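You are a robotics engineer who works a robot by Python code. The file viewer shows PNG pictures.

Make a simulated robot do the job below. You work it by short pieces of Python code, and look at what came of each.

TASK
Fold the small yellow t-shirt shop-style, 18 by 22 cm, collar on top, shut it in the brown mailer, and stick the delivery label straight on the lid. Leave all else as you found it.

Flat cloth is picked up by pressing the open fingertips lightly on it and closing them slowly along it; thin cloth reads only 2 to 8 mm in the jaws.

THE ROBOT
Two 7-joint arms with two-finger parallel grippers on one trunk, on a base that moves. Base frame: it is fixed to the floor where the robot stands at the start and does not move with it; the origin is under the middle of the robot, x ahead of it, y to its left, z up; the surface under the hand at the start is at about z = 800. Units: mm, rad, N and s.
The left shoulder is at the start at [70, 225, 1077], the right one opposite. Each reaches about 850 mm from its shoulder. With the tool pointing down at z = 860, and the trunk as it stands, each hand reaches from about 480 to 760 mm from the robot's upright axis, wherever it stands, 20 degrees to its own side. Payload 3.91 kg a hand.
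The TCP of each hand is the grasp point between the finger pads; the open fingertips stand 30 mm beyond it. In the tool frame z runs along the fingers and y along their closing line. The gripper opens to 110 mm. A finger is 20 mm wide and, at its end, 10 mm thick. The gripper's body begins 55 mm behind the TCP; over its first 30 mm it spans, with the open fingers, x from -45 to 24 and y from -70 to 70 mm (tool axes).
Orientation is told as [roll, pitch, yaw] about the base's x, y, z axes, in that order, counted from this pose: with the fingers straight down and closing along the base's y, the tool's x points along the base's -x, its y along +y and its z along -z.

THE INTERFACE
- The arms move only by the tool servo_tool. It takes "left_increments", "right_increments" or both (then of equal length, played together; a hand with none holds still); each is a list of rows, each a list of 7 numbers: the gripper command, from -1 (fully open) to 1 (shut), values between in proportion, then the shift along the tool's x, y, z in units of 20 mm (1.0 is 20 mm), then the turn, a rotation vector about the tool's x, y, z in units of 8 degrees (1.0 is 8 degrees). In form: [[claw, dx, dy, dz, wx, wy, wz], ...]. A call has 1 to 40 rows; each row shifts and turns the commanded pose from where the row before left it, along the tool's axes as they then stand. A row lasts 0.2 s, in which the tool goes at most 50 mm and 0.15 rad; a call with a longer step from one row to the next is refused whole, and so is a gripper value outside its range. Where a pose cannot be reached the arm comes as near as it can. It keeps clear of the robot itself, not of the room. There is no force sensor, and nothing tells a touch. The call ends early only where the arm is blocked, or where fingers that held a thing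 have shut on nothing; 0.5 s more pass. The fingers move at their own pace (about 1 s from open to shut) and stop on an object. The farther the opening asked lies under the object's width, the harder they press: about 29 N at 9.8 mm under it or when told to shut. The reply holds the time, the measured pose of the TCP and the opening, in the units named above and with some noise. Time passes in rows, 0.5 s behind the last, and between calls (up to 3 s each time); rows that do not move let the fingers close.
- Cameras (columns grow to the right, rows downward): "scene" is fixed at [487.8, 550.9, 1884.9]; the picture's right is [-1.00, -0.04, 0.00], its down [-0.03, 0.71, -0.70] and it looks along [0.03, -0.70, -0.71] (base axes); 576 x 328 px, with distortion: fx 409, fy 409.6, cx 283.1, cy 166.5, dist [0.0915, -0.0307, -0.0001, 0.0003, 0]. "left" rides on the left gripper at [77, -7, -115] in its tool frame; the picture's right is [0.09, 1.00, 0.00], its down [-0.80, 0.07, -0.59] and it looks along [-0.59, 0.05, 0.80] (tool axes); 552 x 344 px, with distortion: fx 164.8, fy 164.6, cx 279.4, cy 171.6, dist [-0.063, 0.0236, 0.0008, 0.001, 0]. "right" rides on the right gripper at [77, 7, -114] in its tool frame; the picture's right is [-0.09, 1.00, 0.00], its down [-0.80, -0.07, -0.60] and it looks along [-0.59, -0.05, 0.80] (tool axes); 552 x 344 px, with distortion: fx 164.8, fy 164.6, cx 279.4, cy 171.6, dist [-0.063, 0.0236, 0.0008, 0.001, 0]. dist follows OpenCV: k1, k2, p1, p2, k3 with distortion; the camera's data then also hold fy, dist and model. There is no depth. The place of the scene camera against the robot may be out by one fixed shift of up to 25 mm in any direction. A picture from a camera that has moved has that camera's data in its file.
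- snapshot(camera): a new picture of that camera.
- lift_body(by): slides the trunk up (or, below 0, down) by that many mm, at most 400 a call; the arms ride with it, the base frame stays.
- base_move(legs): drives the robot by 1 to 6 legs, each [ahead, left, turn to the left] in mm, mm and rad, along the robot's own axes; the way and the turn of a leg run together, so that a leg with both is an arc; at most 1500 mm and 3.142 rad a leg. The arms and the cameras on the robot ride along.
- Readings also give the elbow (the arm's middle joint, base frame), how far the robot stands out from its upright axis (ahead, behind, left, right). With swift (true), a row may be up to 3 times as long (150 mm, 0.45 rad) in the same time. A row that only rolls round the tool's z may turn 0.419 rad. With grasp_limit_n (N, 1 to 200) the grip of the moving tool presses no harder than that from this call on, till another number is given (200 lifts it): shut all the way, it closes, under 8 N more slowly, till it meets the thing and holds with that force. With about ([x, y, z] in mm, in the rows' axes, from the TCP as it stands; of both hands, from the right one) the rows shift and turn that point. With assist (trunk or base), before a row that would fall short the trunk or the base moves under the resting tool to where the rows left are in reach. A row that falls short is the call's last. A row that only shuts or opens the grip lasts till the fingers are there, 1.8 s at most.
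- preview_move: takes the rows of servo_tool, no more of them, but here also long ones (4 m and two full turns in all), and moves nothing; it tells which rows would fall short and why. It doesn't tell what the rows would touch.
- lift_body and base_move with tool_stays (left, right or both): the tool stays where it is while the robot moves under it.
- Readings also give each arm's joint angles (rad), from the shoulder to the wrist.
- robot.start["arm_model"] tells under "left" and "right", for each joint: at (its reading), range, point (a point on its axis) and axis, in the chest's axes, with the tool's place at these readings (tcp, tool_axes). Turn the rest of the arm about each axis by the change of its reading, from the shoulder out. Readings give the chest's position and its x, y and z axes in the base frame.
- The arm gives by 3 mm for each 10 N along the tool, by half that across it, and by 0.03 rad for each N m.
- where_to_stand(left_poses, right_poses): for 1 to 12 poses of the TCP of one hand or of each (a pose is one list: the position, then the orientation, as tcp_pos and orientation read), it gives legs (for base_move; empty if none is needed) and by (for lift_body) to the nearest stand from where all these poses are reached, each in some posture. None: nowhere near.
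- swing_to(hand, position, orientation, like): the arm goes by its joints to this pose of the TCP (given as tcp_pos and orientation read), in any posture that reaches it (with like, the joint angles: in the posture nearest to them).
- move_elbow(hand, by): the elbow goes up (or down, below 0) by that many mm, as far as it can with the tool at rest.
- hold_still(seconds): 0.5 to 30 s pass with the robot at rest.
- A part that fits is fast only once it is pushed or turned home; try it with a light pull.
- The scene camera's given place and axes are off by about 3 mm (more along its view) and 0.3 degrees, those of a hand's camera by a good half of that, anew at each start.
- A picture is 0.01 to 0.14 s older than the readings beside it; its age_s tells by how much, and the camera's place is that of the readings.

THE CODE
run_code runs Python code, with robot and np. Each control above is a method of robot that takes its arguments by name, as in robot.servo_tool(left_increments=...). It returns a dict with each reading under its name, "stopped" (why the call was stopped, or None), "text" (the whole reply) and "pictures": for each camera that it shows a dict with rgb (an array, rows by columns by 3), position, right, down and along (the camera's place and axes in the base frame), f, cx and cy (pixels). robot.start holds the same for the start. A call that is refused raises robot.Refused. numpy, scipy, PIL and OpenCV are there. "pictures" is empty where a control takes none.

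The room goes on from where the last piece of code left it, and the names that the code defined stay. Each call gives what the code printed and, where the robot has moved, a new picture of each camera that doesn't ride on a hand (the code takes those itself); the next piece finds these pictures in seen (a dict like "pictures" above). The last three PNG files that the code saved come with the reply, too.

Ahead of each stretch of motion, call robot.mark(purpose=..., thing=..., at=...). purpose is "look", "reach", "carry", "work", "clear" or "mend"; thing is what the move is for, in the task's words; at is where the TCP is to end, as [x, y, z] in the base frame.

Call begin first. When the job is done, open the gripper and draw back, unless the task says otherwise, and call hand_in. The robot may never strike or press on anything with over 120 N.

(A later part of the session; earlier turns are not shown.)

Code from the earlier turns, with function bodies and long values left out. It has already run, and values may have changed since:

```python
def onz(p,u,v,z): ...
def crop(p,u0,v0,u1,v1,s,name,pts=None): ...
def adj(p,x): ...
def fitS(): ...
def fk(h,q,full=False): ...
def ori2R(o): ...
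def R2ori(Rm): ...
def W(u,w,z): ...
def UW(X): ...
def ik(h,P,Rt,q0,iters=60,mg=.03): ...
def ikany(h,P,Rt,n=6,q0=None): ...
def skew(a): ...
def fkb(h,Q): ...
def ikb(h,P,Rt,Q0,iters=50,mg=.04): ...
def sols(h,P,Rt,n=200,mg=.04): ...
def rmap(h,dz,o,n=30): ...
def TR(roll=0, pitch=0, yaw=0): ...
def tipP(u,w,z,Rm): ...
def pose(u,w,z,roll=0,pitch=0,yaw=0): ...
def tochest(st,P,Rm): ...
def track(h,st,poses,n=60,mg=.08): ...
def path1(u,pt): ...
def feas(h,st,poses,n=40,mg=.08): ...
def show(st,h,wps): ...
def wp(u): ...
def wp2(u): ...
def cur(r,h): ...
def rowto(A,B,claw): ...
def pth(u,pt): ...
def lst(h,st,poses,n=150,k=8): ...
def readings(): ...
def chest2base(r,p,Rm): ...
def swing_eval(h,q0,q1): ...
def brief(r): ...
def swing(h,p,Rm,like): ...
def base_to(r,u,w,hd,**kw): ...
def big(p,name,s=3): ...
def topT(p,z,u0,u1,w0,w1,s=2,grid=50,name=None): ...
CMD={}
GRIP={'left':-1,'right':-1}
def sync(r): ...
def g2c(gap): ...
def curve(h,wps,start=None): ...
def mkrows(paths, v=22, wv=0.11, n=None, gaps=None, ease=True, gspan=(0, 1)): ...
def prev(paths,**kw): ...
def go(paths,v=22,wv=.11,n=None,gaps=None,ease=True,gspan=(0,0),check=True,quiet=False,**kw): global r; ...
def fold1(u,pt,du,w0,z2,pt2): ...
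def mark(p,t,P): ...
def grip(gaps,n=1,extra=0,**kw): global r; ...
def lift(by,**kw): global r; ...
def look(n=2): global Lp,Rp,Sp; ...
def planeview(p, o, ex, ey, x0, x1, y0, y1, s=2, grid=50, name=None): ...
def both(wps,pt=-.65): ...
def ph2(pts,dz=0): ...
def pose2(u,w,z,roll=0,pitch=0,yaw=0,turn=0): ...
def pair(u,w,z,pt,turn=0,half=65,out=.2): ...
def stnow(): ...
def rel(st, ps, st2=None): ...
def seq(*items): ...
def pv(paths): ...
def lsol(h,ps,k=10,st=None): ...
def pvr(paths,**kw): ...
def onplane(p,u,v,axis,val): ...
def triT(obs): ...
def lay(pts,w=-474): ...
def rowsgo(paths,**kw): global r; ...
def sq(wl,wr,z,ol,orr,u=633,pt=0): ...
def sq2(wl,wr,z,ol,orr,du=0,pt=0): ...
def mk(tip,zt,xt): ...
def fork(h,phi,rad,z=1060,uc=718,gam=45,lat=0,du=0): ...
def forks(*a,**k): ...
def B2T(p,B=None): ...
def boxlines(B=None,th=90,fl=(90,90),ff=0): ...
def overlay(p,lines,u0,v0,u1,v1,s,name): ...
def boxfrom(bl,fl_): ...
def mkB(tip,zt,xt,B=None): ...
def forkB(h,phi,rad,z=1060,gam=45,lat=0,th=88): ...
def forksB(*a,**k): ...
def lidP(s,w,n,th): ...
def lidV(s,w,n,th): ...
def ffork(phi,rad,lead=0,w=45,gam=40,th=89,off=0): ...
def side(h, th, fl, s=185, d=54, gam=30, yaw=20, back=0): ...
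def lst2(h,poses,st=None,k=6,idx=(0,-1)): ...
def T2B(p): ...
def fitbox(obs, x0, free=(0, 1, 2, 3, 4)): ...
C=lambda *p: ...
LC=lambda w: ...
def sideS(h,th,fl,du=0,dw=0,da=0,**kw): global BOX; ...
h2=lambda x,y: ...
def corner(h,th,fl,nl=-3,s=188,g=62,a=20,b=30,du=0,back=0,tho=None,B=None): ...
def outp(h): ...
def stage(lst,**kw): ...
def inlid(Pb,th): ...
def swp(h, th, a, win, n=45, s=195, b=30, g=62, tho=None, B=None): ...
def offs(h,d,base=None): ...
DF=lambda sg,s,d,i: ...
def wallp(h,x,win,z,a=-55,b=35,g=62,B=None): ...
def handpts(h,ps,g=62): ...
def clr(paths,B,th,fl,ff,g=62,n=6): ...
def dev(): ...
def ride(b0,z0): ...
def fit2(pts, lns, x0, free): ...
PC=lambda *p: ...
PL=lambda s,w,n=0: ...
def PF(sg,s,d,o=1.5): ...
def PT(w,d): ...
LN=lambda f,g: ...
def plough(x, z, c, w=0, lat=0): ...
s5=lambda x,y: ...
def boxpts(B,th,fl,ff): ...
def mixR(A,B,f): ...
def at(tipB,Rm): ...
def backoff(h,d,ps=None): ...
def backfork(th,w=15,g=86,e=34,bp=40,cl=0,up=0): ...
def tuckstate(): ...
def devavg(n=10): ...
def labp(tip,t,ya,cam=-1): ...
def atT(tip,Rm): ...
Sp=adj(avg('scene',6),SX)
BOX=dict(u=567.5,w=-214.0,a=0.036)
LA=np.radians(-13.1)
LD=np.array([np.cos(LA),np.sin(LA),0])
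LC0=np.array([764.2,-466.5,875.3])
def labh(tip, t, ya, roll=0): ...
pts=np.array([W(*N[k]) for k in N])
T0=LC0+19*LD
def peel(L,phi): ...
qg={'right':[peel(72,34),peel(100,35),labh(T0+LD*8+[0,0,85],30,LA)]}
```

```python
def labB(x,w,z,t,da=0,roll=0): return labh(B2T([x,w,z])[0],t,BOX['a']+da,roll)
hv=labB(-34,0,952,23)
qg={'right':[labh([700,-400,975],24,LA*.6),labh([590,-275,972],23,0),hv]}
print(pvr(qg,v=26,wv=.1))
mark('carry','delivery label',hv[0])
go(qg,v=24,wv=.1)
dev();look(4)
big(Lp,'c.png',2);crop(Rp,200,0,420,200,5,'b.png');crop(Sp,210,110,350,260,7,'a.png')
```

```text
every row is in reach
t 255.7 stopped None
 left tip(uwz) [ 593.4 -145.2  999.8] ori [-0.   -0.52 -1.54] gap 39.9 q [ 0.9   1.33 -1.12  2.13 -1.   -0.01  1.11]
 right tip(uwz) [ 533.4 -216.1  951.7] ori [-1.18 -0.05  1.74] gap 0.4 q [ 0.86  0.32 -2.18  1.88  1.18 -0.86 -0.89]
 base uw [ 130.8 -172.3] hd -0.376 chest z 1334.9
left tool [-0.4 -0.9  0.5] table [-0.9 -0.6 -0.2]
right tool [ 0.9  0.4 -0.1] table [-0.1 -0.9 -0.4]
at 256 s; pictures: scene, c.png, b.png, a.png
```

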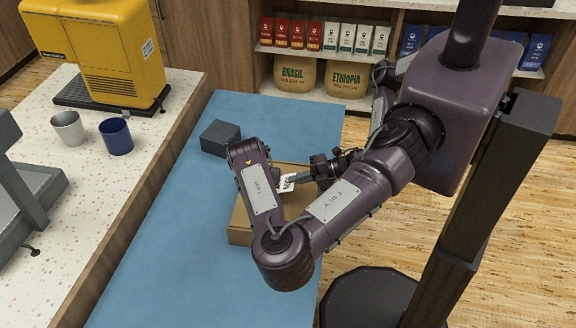

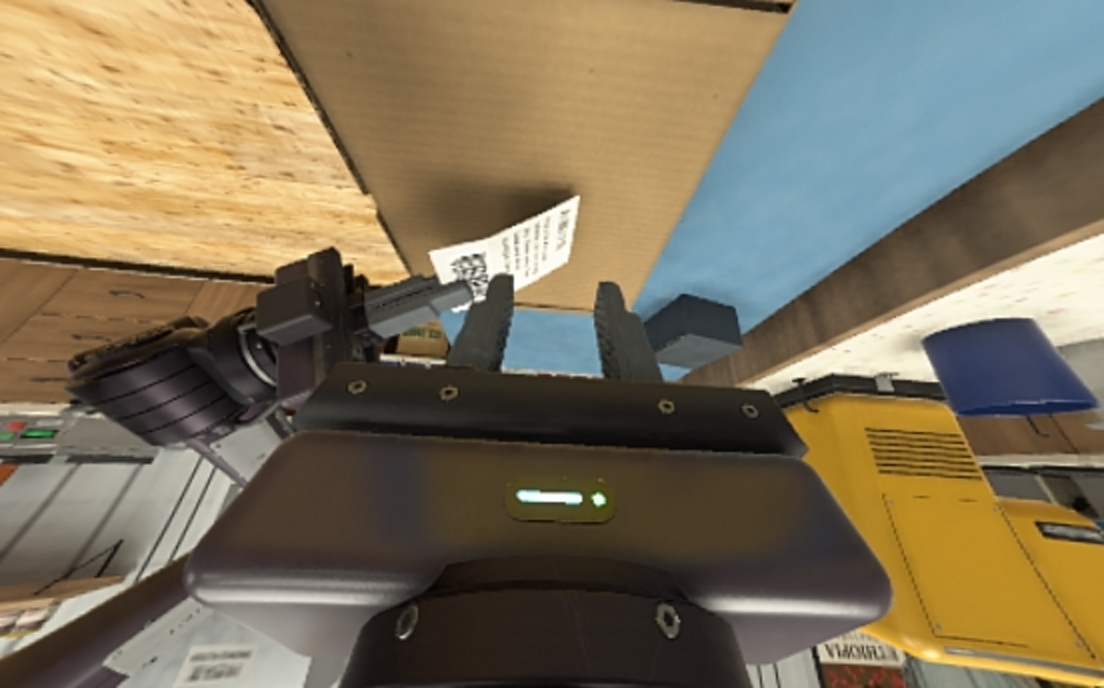

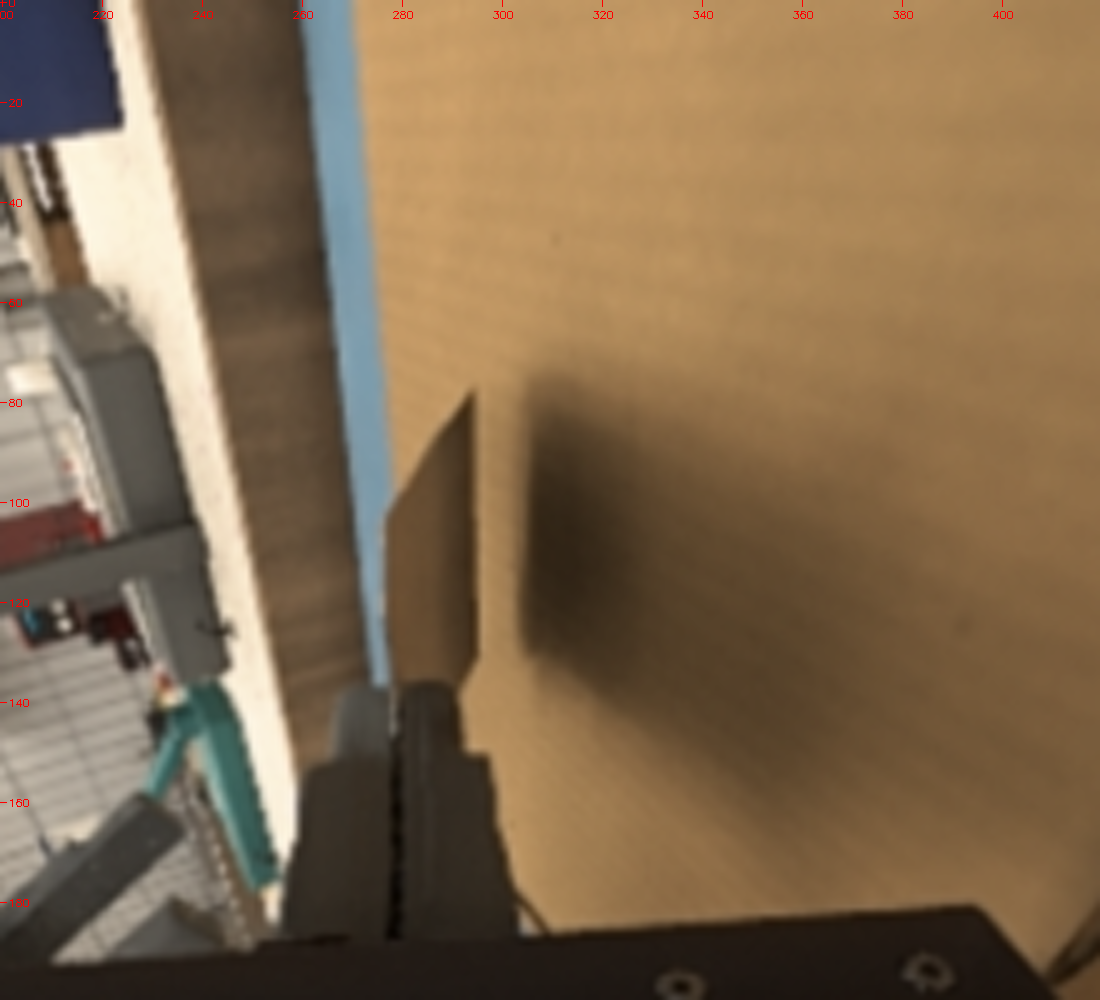

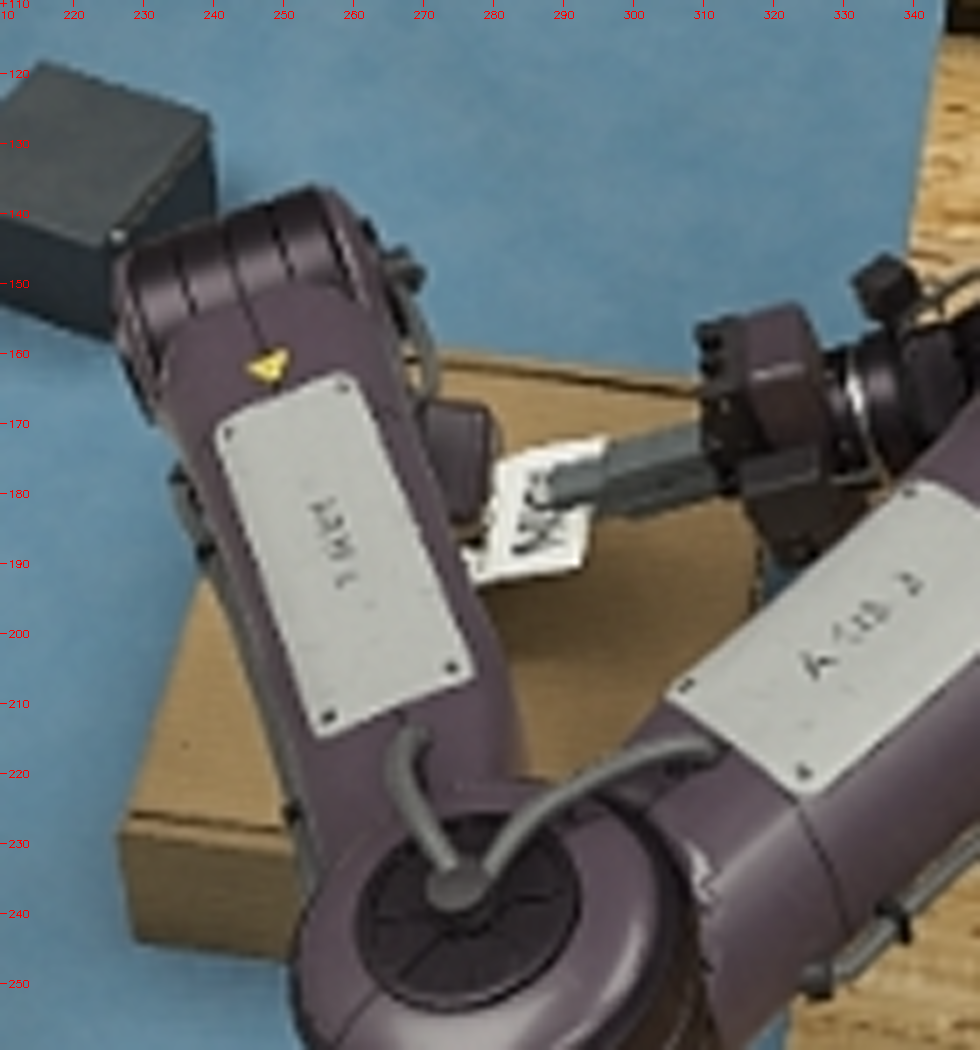

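```python
crop(Lp,200,80,310,165,10,'c.png')
def subedge(p,fn,lines,axis,lo,hi,ch):
    im=p['rgb'].astype(float);o=[]
    for k in lines:
        c=int(round(fn(k)));seg=ch(im[k,c+lo:c+hi] if axis=='row' else im[c+lo:c+hi,k]);d=np.abs(np.diff(seg));i=np.argmax(d);j=np.arange(max(0,i-1),min(len(d),i+2));e=c+lo+(d[j]*(j+.5)).sum()/d[j].sum()
        o.append((e,k) if axis=='row' else (k,e))
    return np.array(o)
blue=lambda a:a[:,2];br=lambda a:a[:,2]-a[:,0]
fe=subedge(Lp,lambda v:289-(v-98)*5/33,range(101,129),'row',-4,5,blue)
be=subedge(Lp,lambda v:np.interp(v,[10,75,150],[392,359,317]),range(12,140,4),'row',-8,9,br)
def ang(p,uv,z):
    X_=np.array([UW(onz(p,u,v,z)) for u,v in uv]);k=np.polyfit(X_[:,1],X_[:,0],1);return -k[0],X_[[0,-1]].round(1),np.std(np.polyval(k,X_[:,1])-X_[:,0])
print('far-left',triT([(Lp,289.2,97.6),(Rp,295,131)]),'far-right',triT([(Lp,284.2,130.7),(Rp,294.5,76.5)]))
print('label far edge',ang(Lp,fe,897));print('lid back edge',ang(Lp,be,884))
```

```text
far-left (array([ 606.3, -176.3,  895.9]), [array([0.3, 0.4]), array([0.4, 0.3])]) far-right (array([ 609.3, -253.2,  895. ]), [array([0. , 0.1]), array([0.1, 0.1])])
label far edge (np.float64(0.021926781955076177), array([[ 606. , -180.8,  897. ],
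       [ 607.2, -242.9,  897. ]]), np.float64(0.22099629084146818))
lid back edge (np.float64(0.037101239915820844), array([[ 687.1,  -71.3,  884. ],
       [ 693.6, -269.6,  884. ]]), np.float64(0.32144493284305653))
at 256 s; pictures: c.png
```

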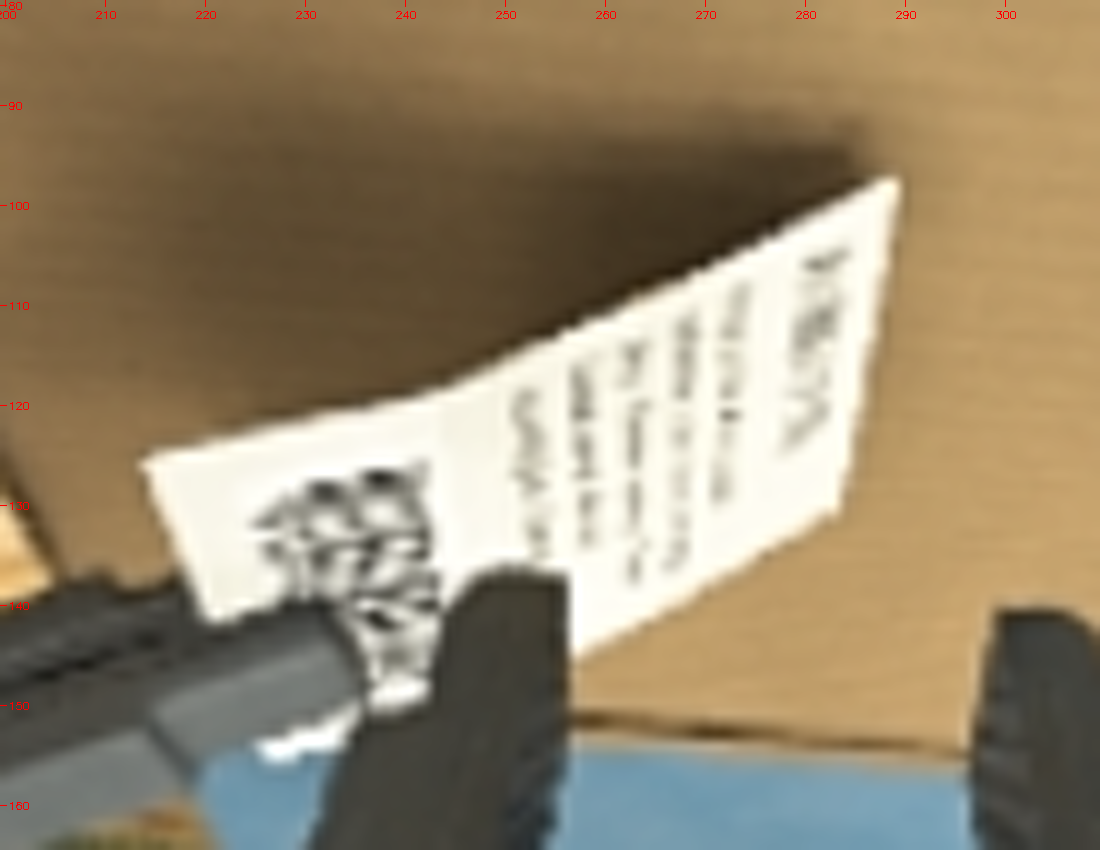

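```python
DA=0.005
def lay(al,t):
    a_=np.radians(al);T=np.radians(t);return labB(50-74.5*np.cos(a_)-20*np.cos(T),2,884.3+74.5*np.sin(a_)+20*np.sin(T),t,DA)
def dab(x,z,w=0,lat=0):
    l=np.radians(lat);return mkB([x,w,z],[0,-np.sin(l),-np.cos(l)],[0,np.cos(l),-np.sin(l)])
qg={'right':[labB(-25,2,945,23,DA),lay(39,23),lay(29,24),lay(18,26),lay(8,27),lay(1.5,28)],
    'left':[dab(19,995,60,28),dab(19,990,55,26),dab(17,975,42,20),dab(15,955,26,13),dab(14,932,10,5),dab(13,910,0,0)]}
print(pvr(qg,v=9,wv=.06))
mark('carry','delivery label',qg['right'][-1][0])
go(qg,v=11,wv=.07,gaps={'left':27},gspan=(.2,.7))
dev();look(4)
big(Lp,'c.png',2);crop(Rp,200,0,420,200,5,'b.png');crop(Sp,210,110,350,260,7,'a.png')
```

```text
every row is in reach
t 259.2 stopped None
 left tip(uwz) [ 579.3 -214.4  910.1] ori [ 0.   -0.   -1.54] gap 27.0 q [ 1.26  0.61 -1.61  1.73 -1.39 -0.29  1.51]
 right tip(uwz) [ 525.3 -214.6  895.4] ori [-1.09 -0.06  1.74] gap 0.4 q [ 0.79  0.32 -2.17  1.77  1.02 -0.84 -0.74]
 base uw [ 130.9 -172.3] hd -0.376 chest z 1335.6
left tool [-0.8 -1.3 -0.1] table [-1.3 -0.8  0.1]
right tool [ 1.1  0.4 -0.1] table [-0.1 -1.1 -0.4]
at 259 s; pictures: scene, c.png, b.png, a.png
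```

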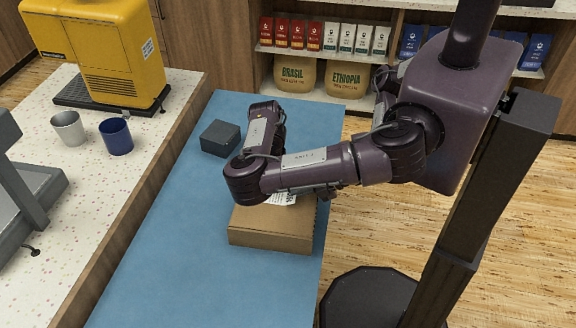

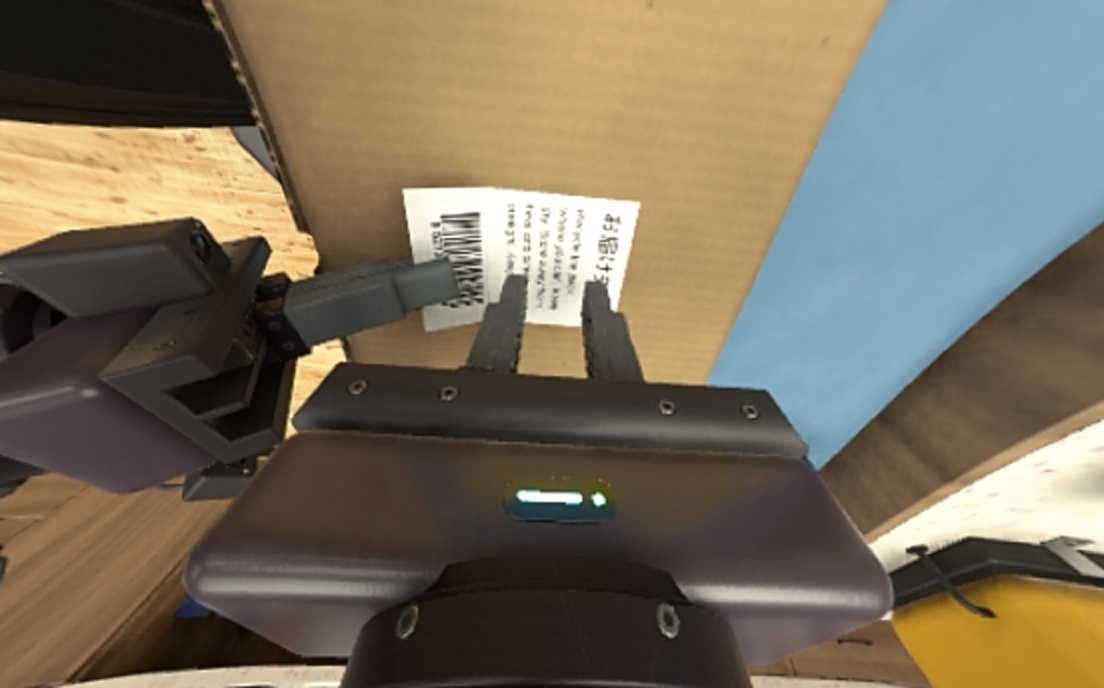

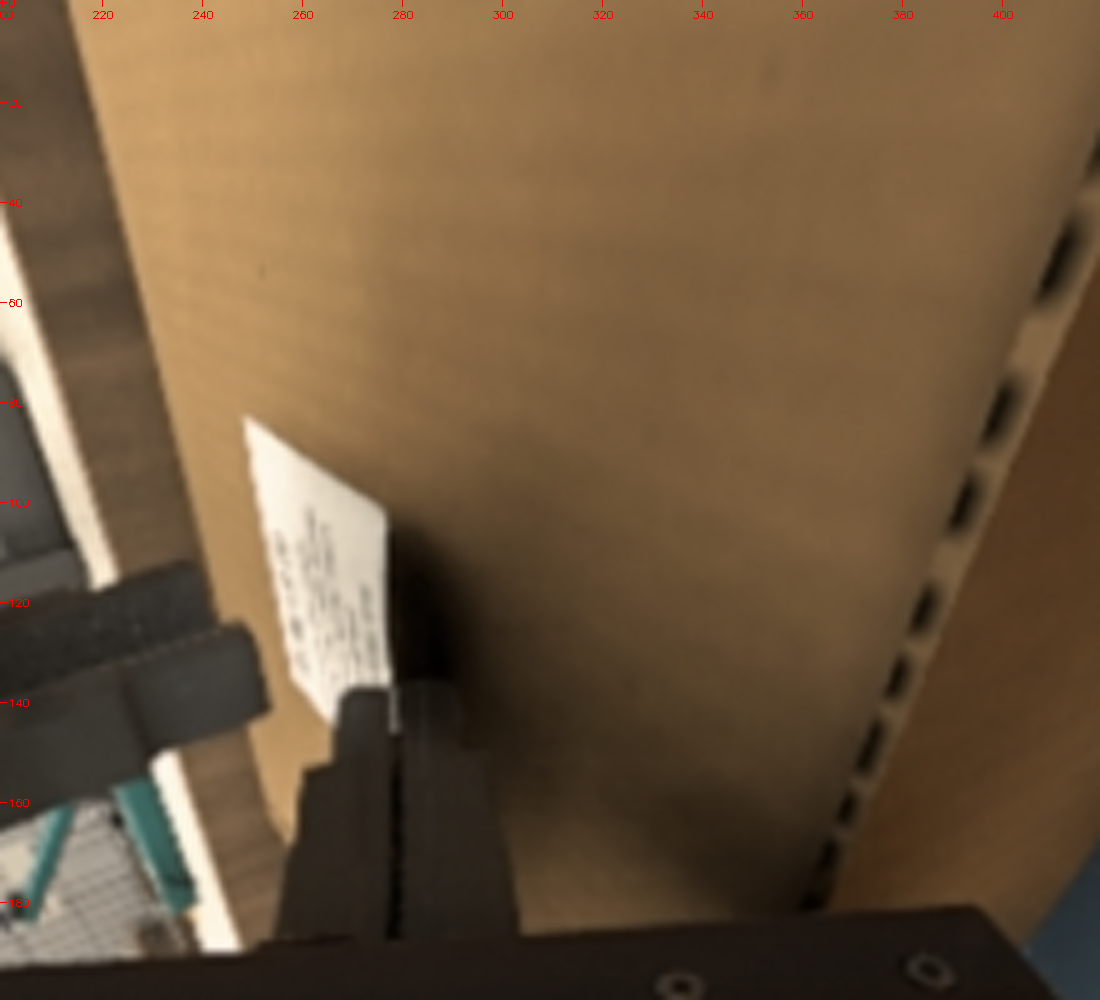

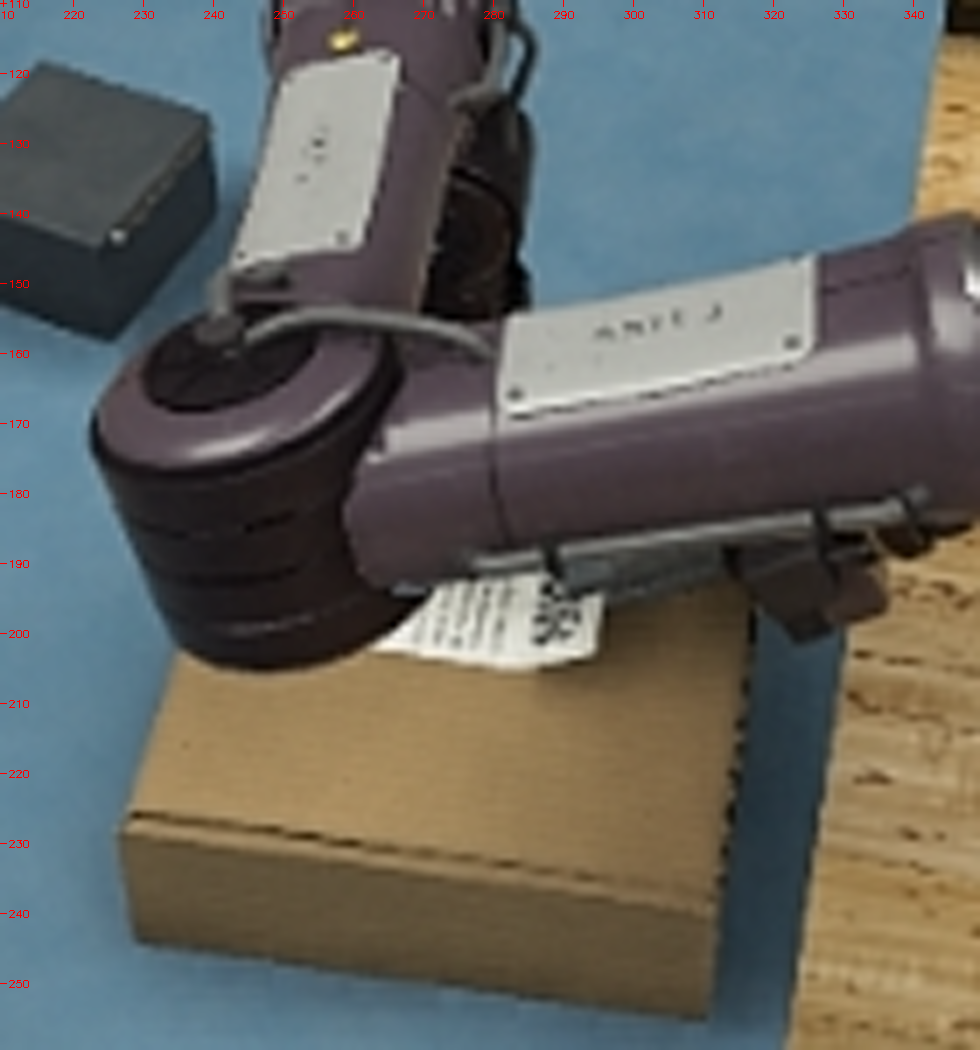

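```python
topT(Lp,884.5,430,710,-330,-110,s=4,grid=20,name='c.png')
fe=subedge(Lp,lambda v:319.3-(v-101)*11/55,range(104,138),'row',-4,5,blue)
le=subedge(Lp,lambda u:93.5+(u-247)*7.5/72,range(275,317),'col',-4,5,blue)
be=subedge(Lp,lambda v:np.interp(v,[0,100,190],[444,399,353]),range(6,186,4),'row',-8,9,br)
print('label far edge',ang(Lp,fe,884.5));print('lid back edge',ang(Lp,be,884.5))
X_=np.array([UW(onz(Lp,u,v,884.5)) for u,v in le]);print('left edge slope',np.polyfit(X_[:,0],X_[:,1],1)[0],X_[[0,-1]].round(1))
print('far corners',triT([(Lp,319.5,100.7),(Rp,258.5,136)]), 'J right',T2B(UW(onz(Rp,277,102,887))))
```

```text
label far edge (np.float64(0.029065512046217577), array([[ 613.9, -174.6,  884.5],
       [ 615.3, -210.6,  884.5]]), np.float64(0.14919363714125974))
lid back edge (np.float64(0.03823121412867587), array([[ 686. ,  -94.2,  884.5],
       [ 692.5, -267.7,  884.5]]), np.float64(0.1983751044086042))
left edge slope 0.03450288215774522 [[ 569.7 -172.9  884.5]
 [ 610.2 -171.5  884.5]]
far corners (array([ 614.5, -172.5,  885.3]), [array([0.7, 1.3]), array([0.6, 0.8])]) J right [-29.82 -38.71 887.  ]
at 259 s; pictures: c.png
```

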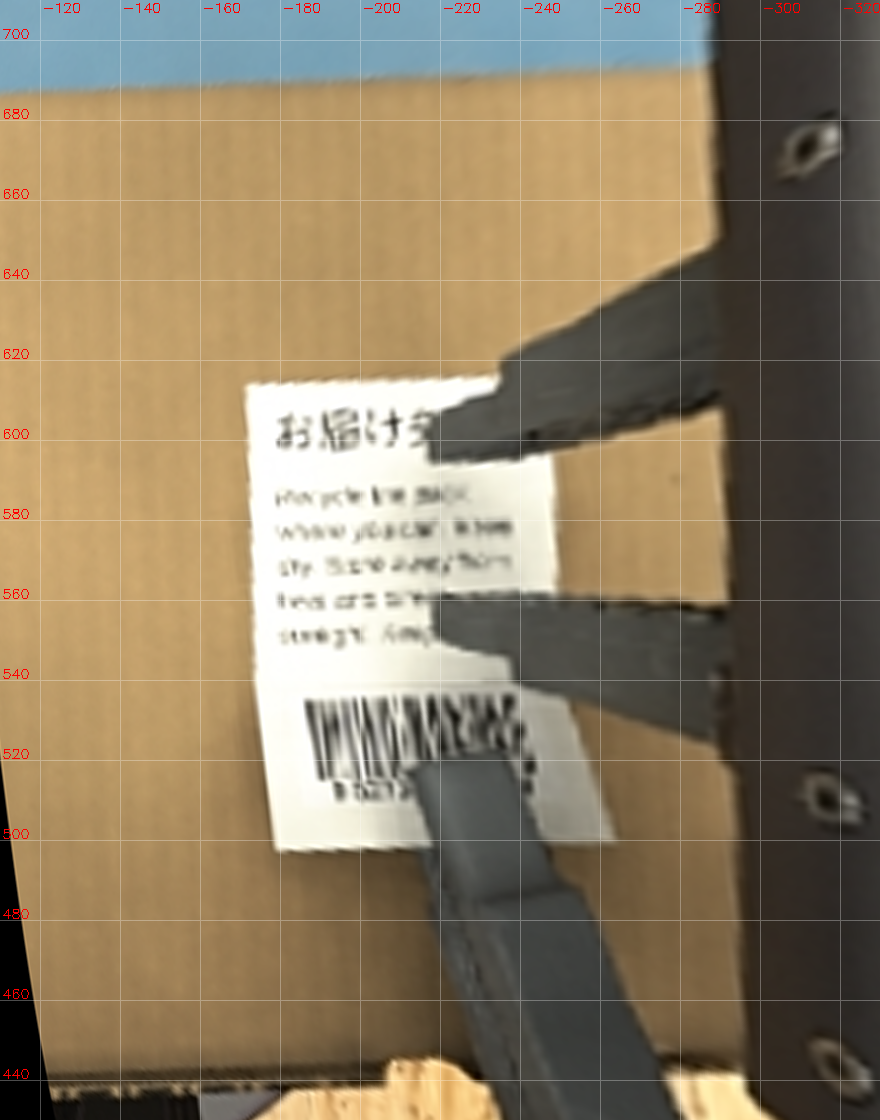

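```python
qg={'left':[dab(11.5,893,2),dab(11.5,881,2)],'right':[CMD['right'],offs('right',[0,0,-1.5])]}
mark('work','delivery label',qg['left'][-1][0])
go(qg,v=7,wv=.07)
dev();look(3)
big(Lp,'c.png',2);crop(Rp,200,0,420,200,5,'b.png')
```

```text
t 260.5 stopped None
 left tip(uwz) [ 578.4 -213.   884.7] ori [ 0.01 -0.   -1.54] gap 27.0 q [ 1.32  0.59 -1.77  1.7  -1.26 -0.26  1.5 ]
 right tip(uwz) [ 524.6 -214.1  893.9] ori [-1.09 -0.06  1.74] gap 0.4 q [ 0.79  0.32 -2.17  1.77  1.02 -0.83 -0.74]
 base uw [ 130.9 -172.3] hd -0.376 chest z 1335.9
left tool [-1.3 -0.7 -3.7] table [-0.7 -1.3  3.7]
right tool [ 0.4  0.7 -0.6] table [-0.8 -0.6 -0.4]
at 261 s; pictures: scene, c.png, b.png
```

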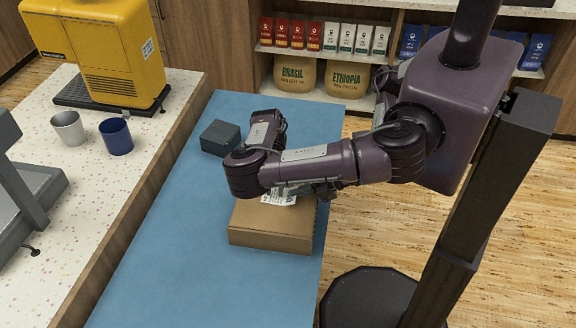

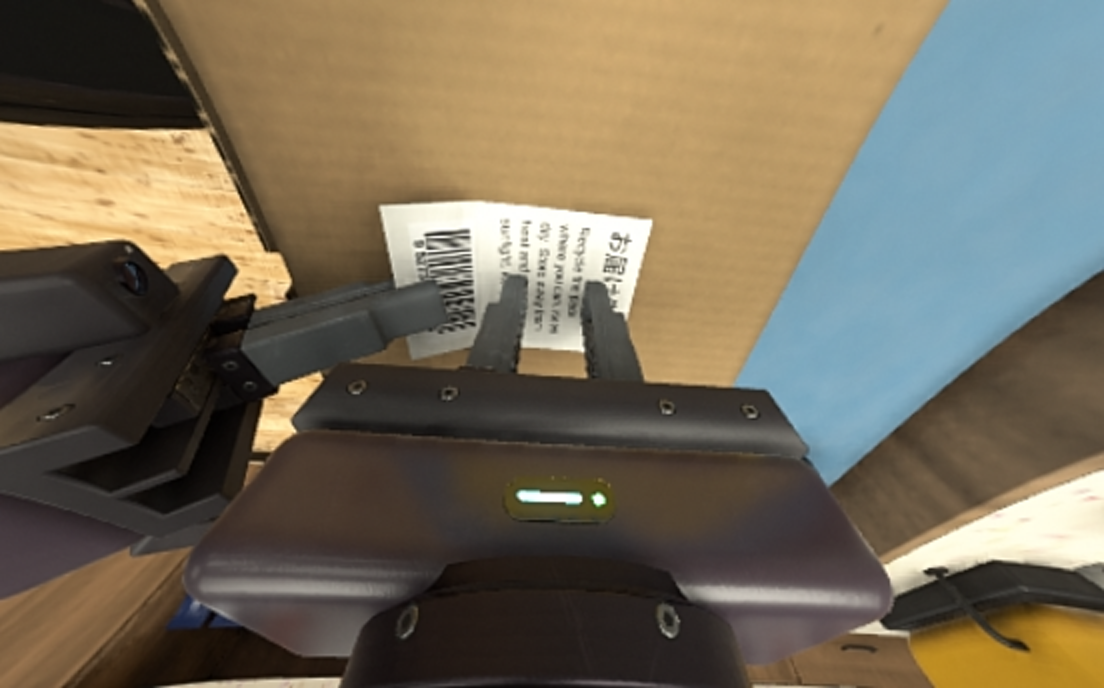

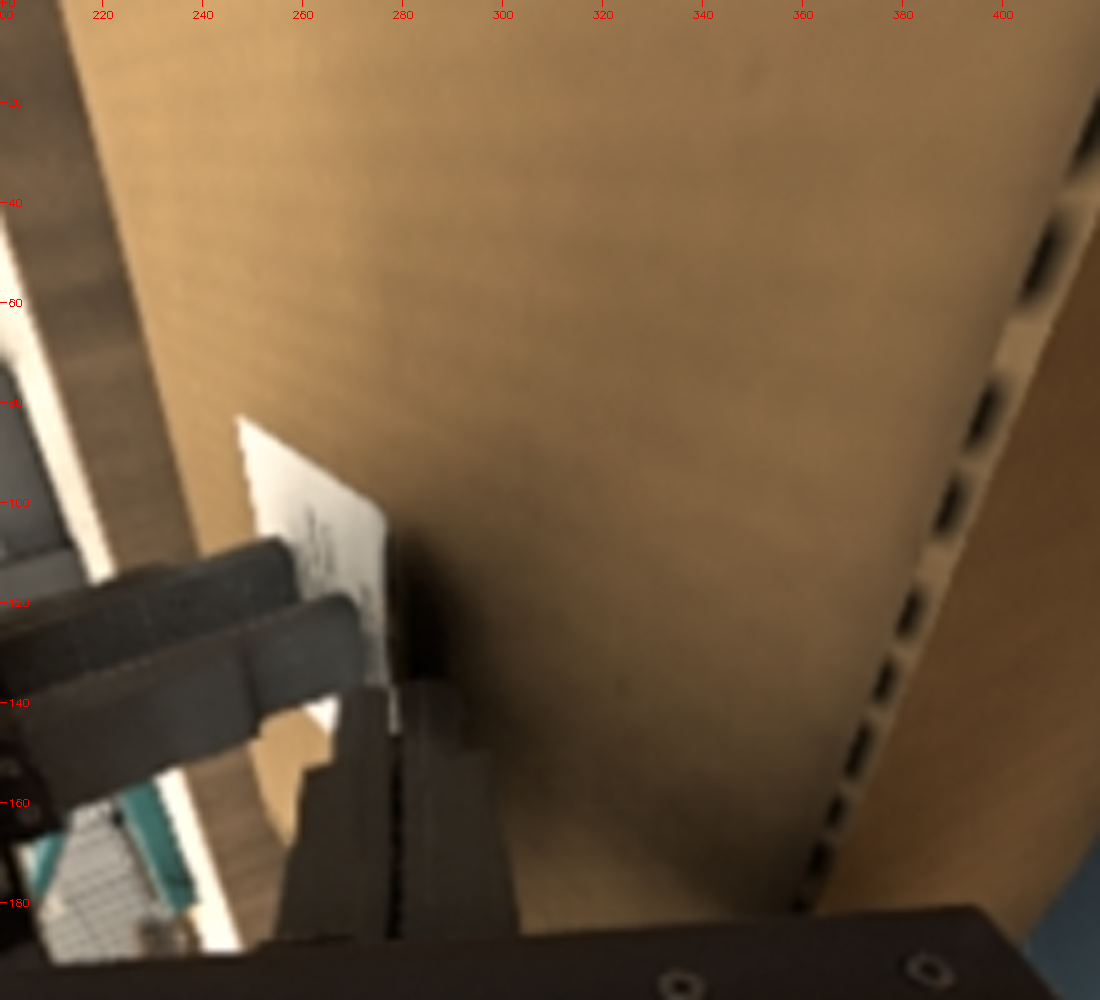

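```python
R0=CMD['right'];upv=np.array([.469,0,.883])
a1=offs('right',upv*2.5,R0);a2=offs('right',upv*7,R0);a3=offs('right',upv*7+[-30,-4,4],R0);a4=offs('right',upv*7+[-50,-40,35],R0)
mark('clear','delivery label',a4[0])
rows=[rowto(R0,R0,g2c(15)),rowto(R0,a1,g2c(15)),rowto(a1,a2,g2c(15))]
A=a2
for B in [offs('right',upv*7+d,R0) for d in np.array([[-3,0,.5],[-11,-1.5,1.5],[-21,-3,3],[-31,-6,6],[-40,-16,15],[-46,-30,27],[-49,-38,34]])]:
    rows.append(rowto(A,B,g2c(15)));A=B
print(robot.preview_move(right_increments=rows)['text'])
r=robot.servo_tool(right_increments=rows);CMD['right']=A;GRIP['right']=g2c(15);brief(r)
dev();look(3)
big(Lp,'c.png',2);crop(Rp,180,0,400,200,5,'b.png')
```

```text
every row is in reach
t 263.6 stopped None
 left tip(uwz) [ 578.2 -213.1  884.6] ori [ 0.01 -0.   -1.54] gap 27.0 q [ 1.32  0.59 -1.77  1.7  -1.26 -0.26  1.5 ]
 right tip(uwz) [ 480.1 -253.6  933.9] ori [-1.09 -0.07  1.74] gap 15.2 q [ 0.74  0.52 -2.15  2.03  1.15 -0.76 -0.98]
 base uw [ 130.9 -172.3] hd -0.376 chest z 1335.2
left tool [-1.4 -1.  -3.6] table [-0.9 -1.4  3.6]
right tool [ 0.4  1.  -0.7] table [-1.  -0.5 -0.6]
at 264 s; pictures: scene, c.png, b.png
```

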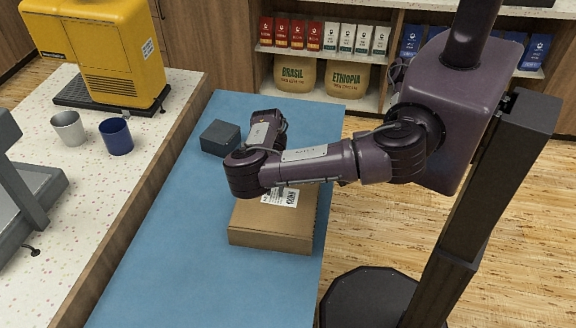

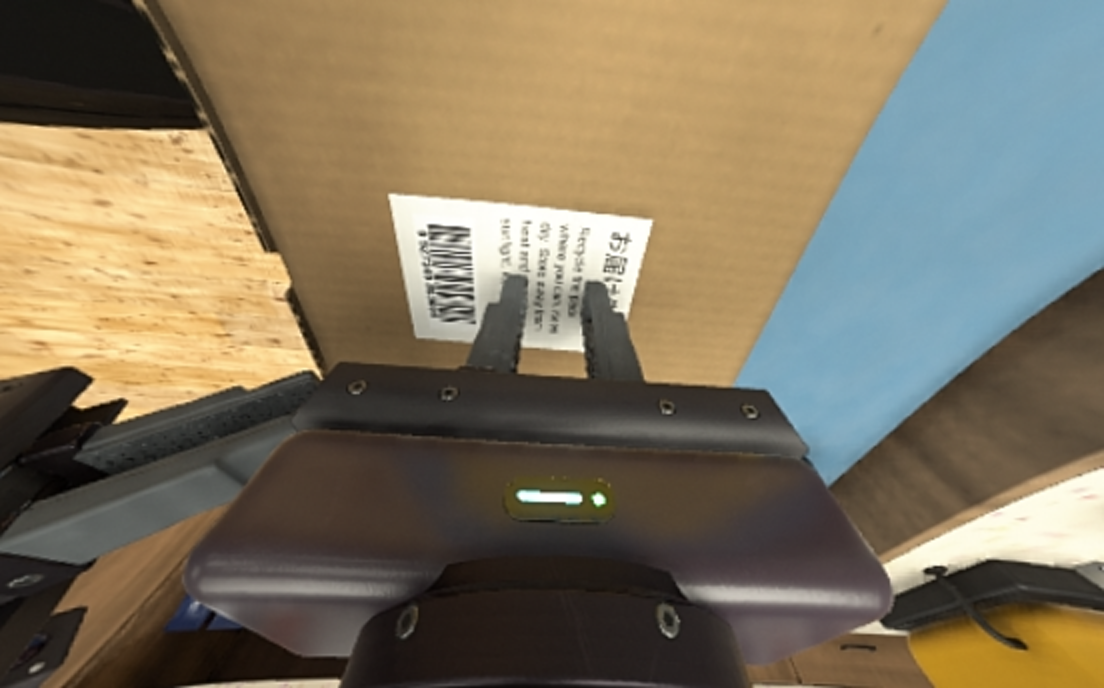

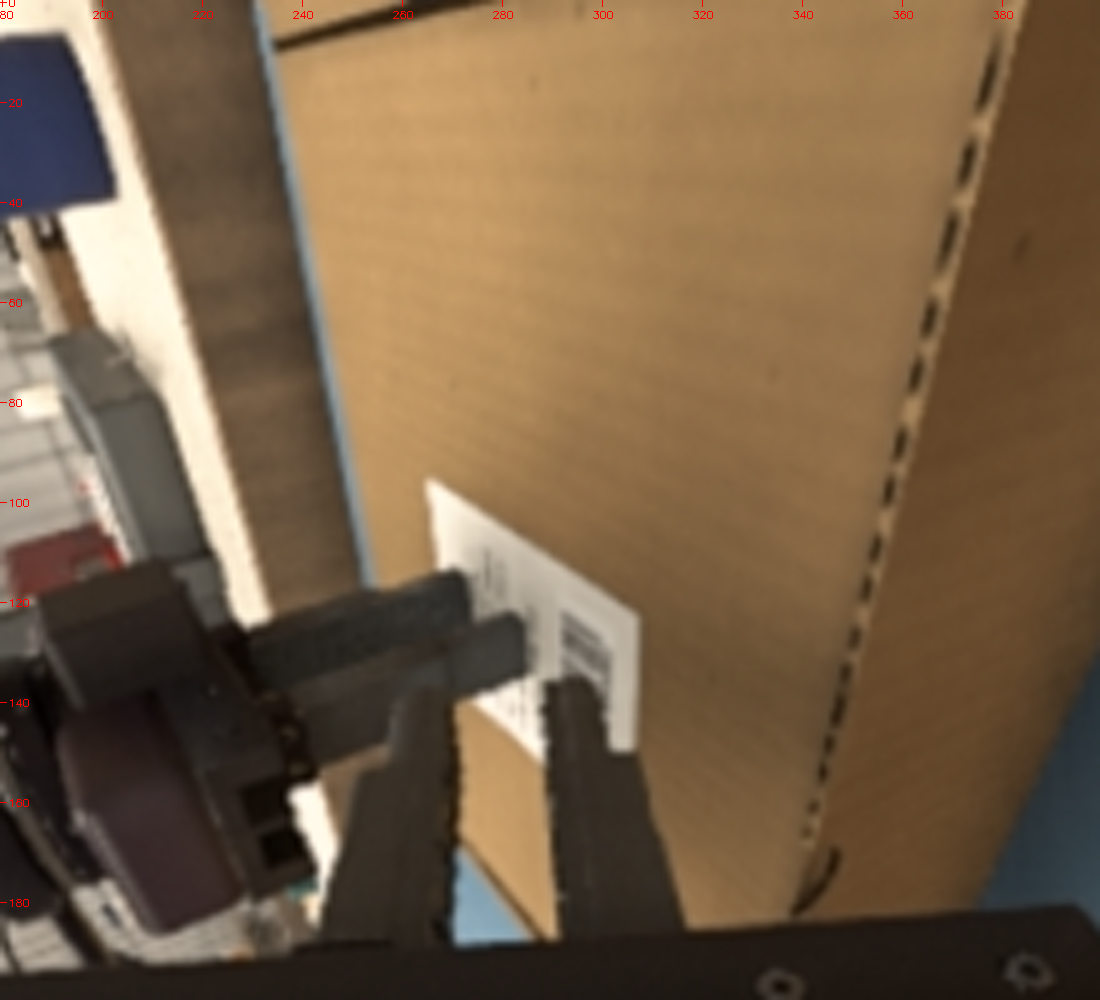

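```python
def dab2(x,z,cam=1,w=2): return mkB([x,w,z],[0,0,-1],[cam,0,0])
restR=mk([450,-400,1010],[.55,.25,-.8],[.25,-.95,-.1])
for cam in (1,-1):
    e_=dab2(29,897,cam)
    qg={'left':[dab(12,897,2),at([20,2,908],mixR(CMD['left'],e_,.5)),e_],'right':[offs('right',[-2,-15,10]),atT([465,-340,985],mixR(CMD['right'],restR,.55)),restR]}
    print(cam,pvr(qg,v=22,wv=.13))
    lst2('left',[e_,dab2(-47,881,cam)],k=3)
```

```text
1 every row is in reach
   [ 1.18  0.61 -1.53  1.63 -1.4  -0.32 -0.17] [ 1.11  0.6  -1.57  1.82 -1.41 -0.43  0.02]
   [ 1.58  0.53 -2.07  1.7  -1.08 -0.05 -0.  ] [ 1.52  0.5  -2.08  1.87 -1.07 -0.19  0.18]
   [ 0.16  0.16 -0.51  1.75  0.73 -1.9  -2.94] [ 0.02  0.24 -0.67  1.91  0.78 -1.86 -2.81]
-1 every row is in reach
   [ 0.11 -0.3   0.16  1.71 -1.01 -1.95  1.26] [-0.12 -0.31  0.03  1.87 -1.07 -1.91  1.39]
   [ 0.05 -0.01 -0.24  1.79  0.02 -1.85  0.63] [-0.13  0.07 -0.38  1.95  0.04 -1.81  0.76]
   [ 0.24  0.22 -0.63  1.71  1.01 -1.95  0.04] [ 0.12  0.3  -0.81  1.88  1.06 -1.91  0.18]
at 264 s; pictures: scene
```

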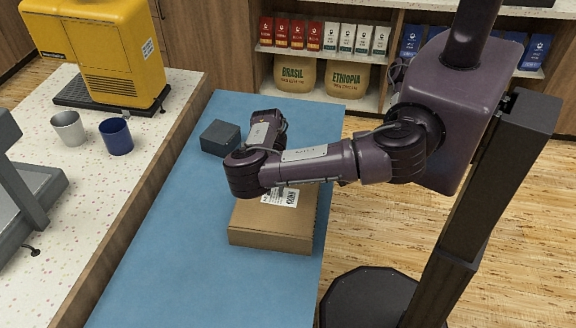

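```python
e_=dab2(29,896,1)
qg={'left':[dab(12,895,2),at([20,2,905],mixR(CMD['left'],e_,.5)),e_],'right':[offs('right',[-2,-15,10]),atT([465,-340,985],mixR(CMD['right'],restR,.55)),restR]}
mark('work','delivery label',dab2(-47,881)[0])
go(qg,v=24,wv=.135,gaps={'left':38,'right':90},gspan=(.35,.85),quiet=True)
def dabseq(x,z0,nx=None):
    return [dab2(x,z0+5),dab2(x,z0-1),dab2(x,z0-4),dab2(x,z0-4)]
rowsgo({'left':dabseq(29,884.8)});dev()
rowsgo({'left':[dab2(29,889),dab2(20,896),dab2(0,896)]+dabseq(-9,884.3)});dev()
rowsgo({'left':[dab2(-9,889),dab2(-18,896),dab2(-38,896)]+dabseq(-48,883.8)});dev()
look(3);big(Lp,'c.png',2);big(Rp,'b.png',2)
```

```text
t 268.6 stopped None
 left tip(uwz) [ 595.7 -211.1  884.8] ori [-0.    0.01 -3.1 ] gap 37.2 q [ 1.53  0.53 -2.04  1.68 -1.08 -0.09 -0.02]
 right tip(uwz) [ 449.  -399.8 1009.2] ori [-0.64 -0.12  1.84] gap 90.1 q [ 1.36  1.23 -1.8   2.44 -0.64 -0.52  0.26]
 base uw [ 130.8 -172.3] hd -0.376 chest z 1335.2
left tool [-0.8  0.2 -4. ] table [-0.8 -0.2  4. ]
right tool [-0.4  1.3  0.1] table [-1.1  0.2 -0.8]
t 270.1 stopped None
 left tip(uwz) [ 557.4 -213.   884.2] ori [ 0.   0.  -3.1] gap 36.5 q [ 1.52  0.52 -2.05  1.79 -1.08 -0.15  0.09]
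 right tip(uwz) [ 448.6 -399.8 1009.4] ori [-0.64 -0.12  1.84] gap 90.1 q [ 1.36  1.24 -1.8   2.44 -0.64 -0.52  0.26]
 base uw [ 130.8 -172.3] hd -0.376 chest z 1335.5
left tool [-1.1  0.7 -3.9] table [-1.1 -0.7  3.9]
right tool [-0.6  1.5 -0.2] table [-1.5  0.3 -0.6]
t 271.8 stopped None
 left tip(uwz) [ 518.8 -214.6  883.4] ori [ 0.    0.01 -3.1 ] gap 36.9 q [ 1.5   0.51 -2.04  1.89 -1.1  -0.22  0.19]
 right tip(uwz) [ 449.1 -400.  1009.1] ori [-0.64 -0.12  1.84] gap 90.1 q [ 1.36  1.23 -1.8   2.44 -0.64 -0.52  0.26]
 base uw [ 130.9 -172.3] hd -0.376 chest z 1335.4
left tool [-0.9  0.9 -3.6] table [-0.8 -0.9  3.6]
right tool [-0.2  1.3  0.2] table [-0.9  0.  -0.9]
at 272 s; pictures: scene, c.png, b.png
```

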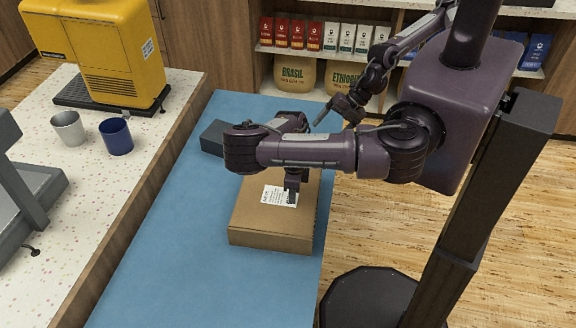

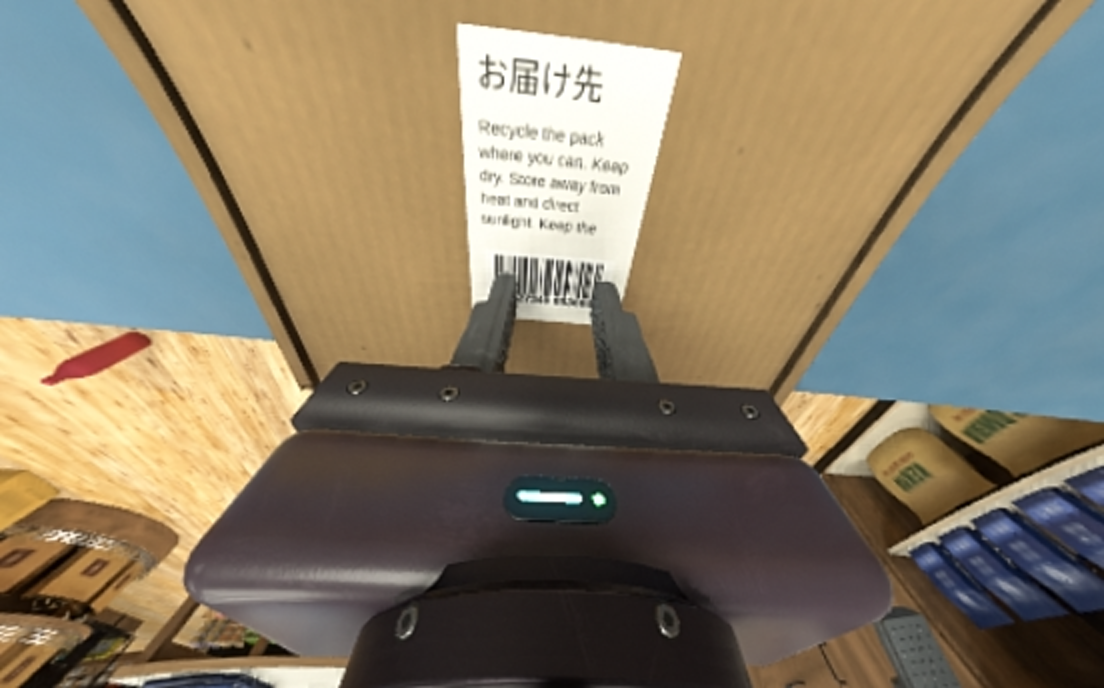

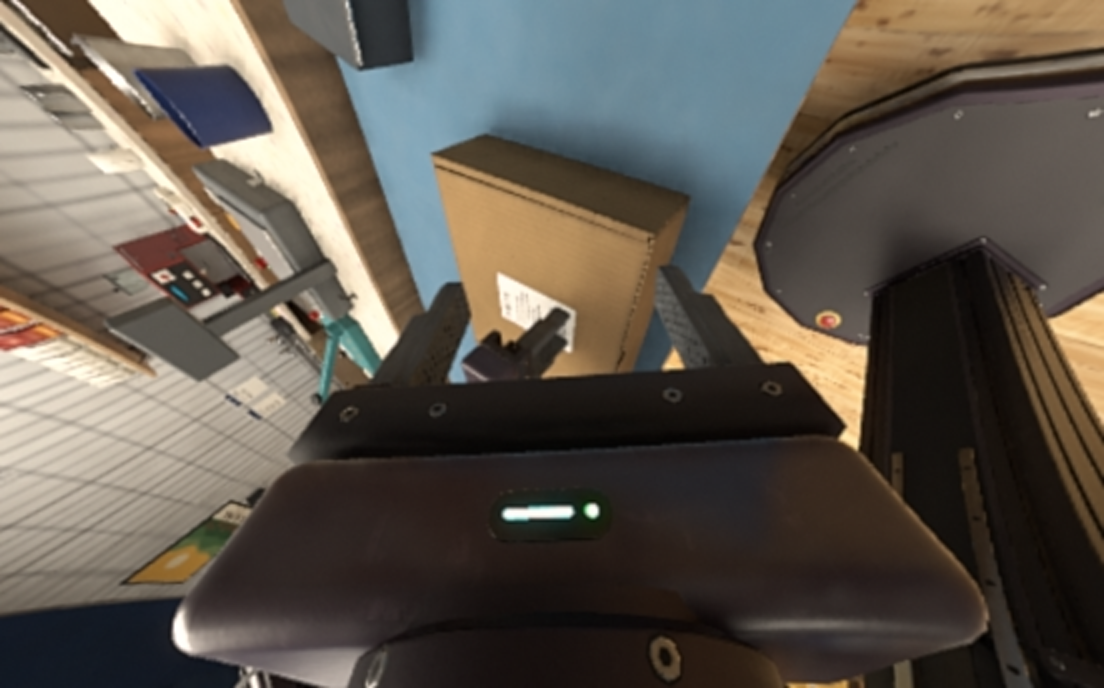

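```python
qg={'left':[dab2(-48,912),dab2(-52,985,w=40),dab2(-58,1030,w=110)]}
mark('clear','mailer',qg['left'][-1][0])
go(qg,v=24,wv=.12,gaps={'left':95},gspan=(.3,.9))
look(4)
topT(Lp,884.3,420,720,-390,-40,s=3,grid=50,name='c.png');big(Rp,'b.png',2)
crop(Sp,190,100,350,270,6,'a.png')
```

```text
t 274.3 stopped None
 left tip(uwz) [ 504.5 -106.7 1030.2] ori [ 0.  -0.  -3.1] gap 94.6 q [ 1.96  0.98 -2.04  2.4  -1.32  0.04  0.22]
 right tip(uwz) [ 449.8 -399.7 1009.1] ori [-0.64 -0.12  1.84] gap 90.1 q [ 1.36  1.23 -1.8   2.44 -0.64 -0.52  0.26]
 base uw [ 130.8 -172.3] hd -0.376 chest z 1335.5
at 274 s; pictures: scene, c.png, b.png, a.png
```

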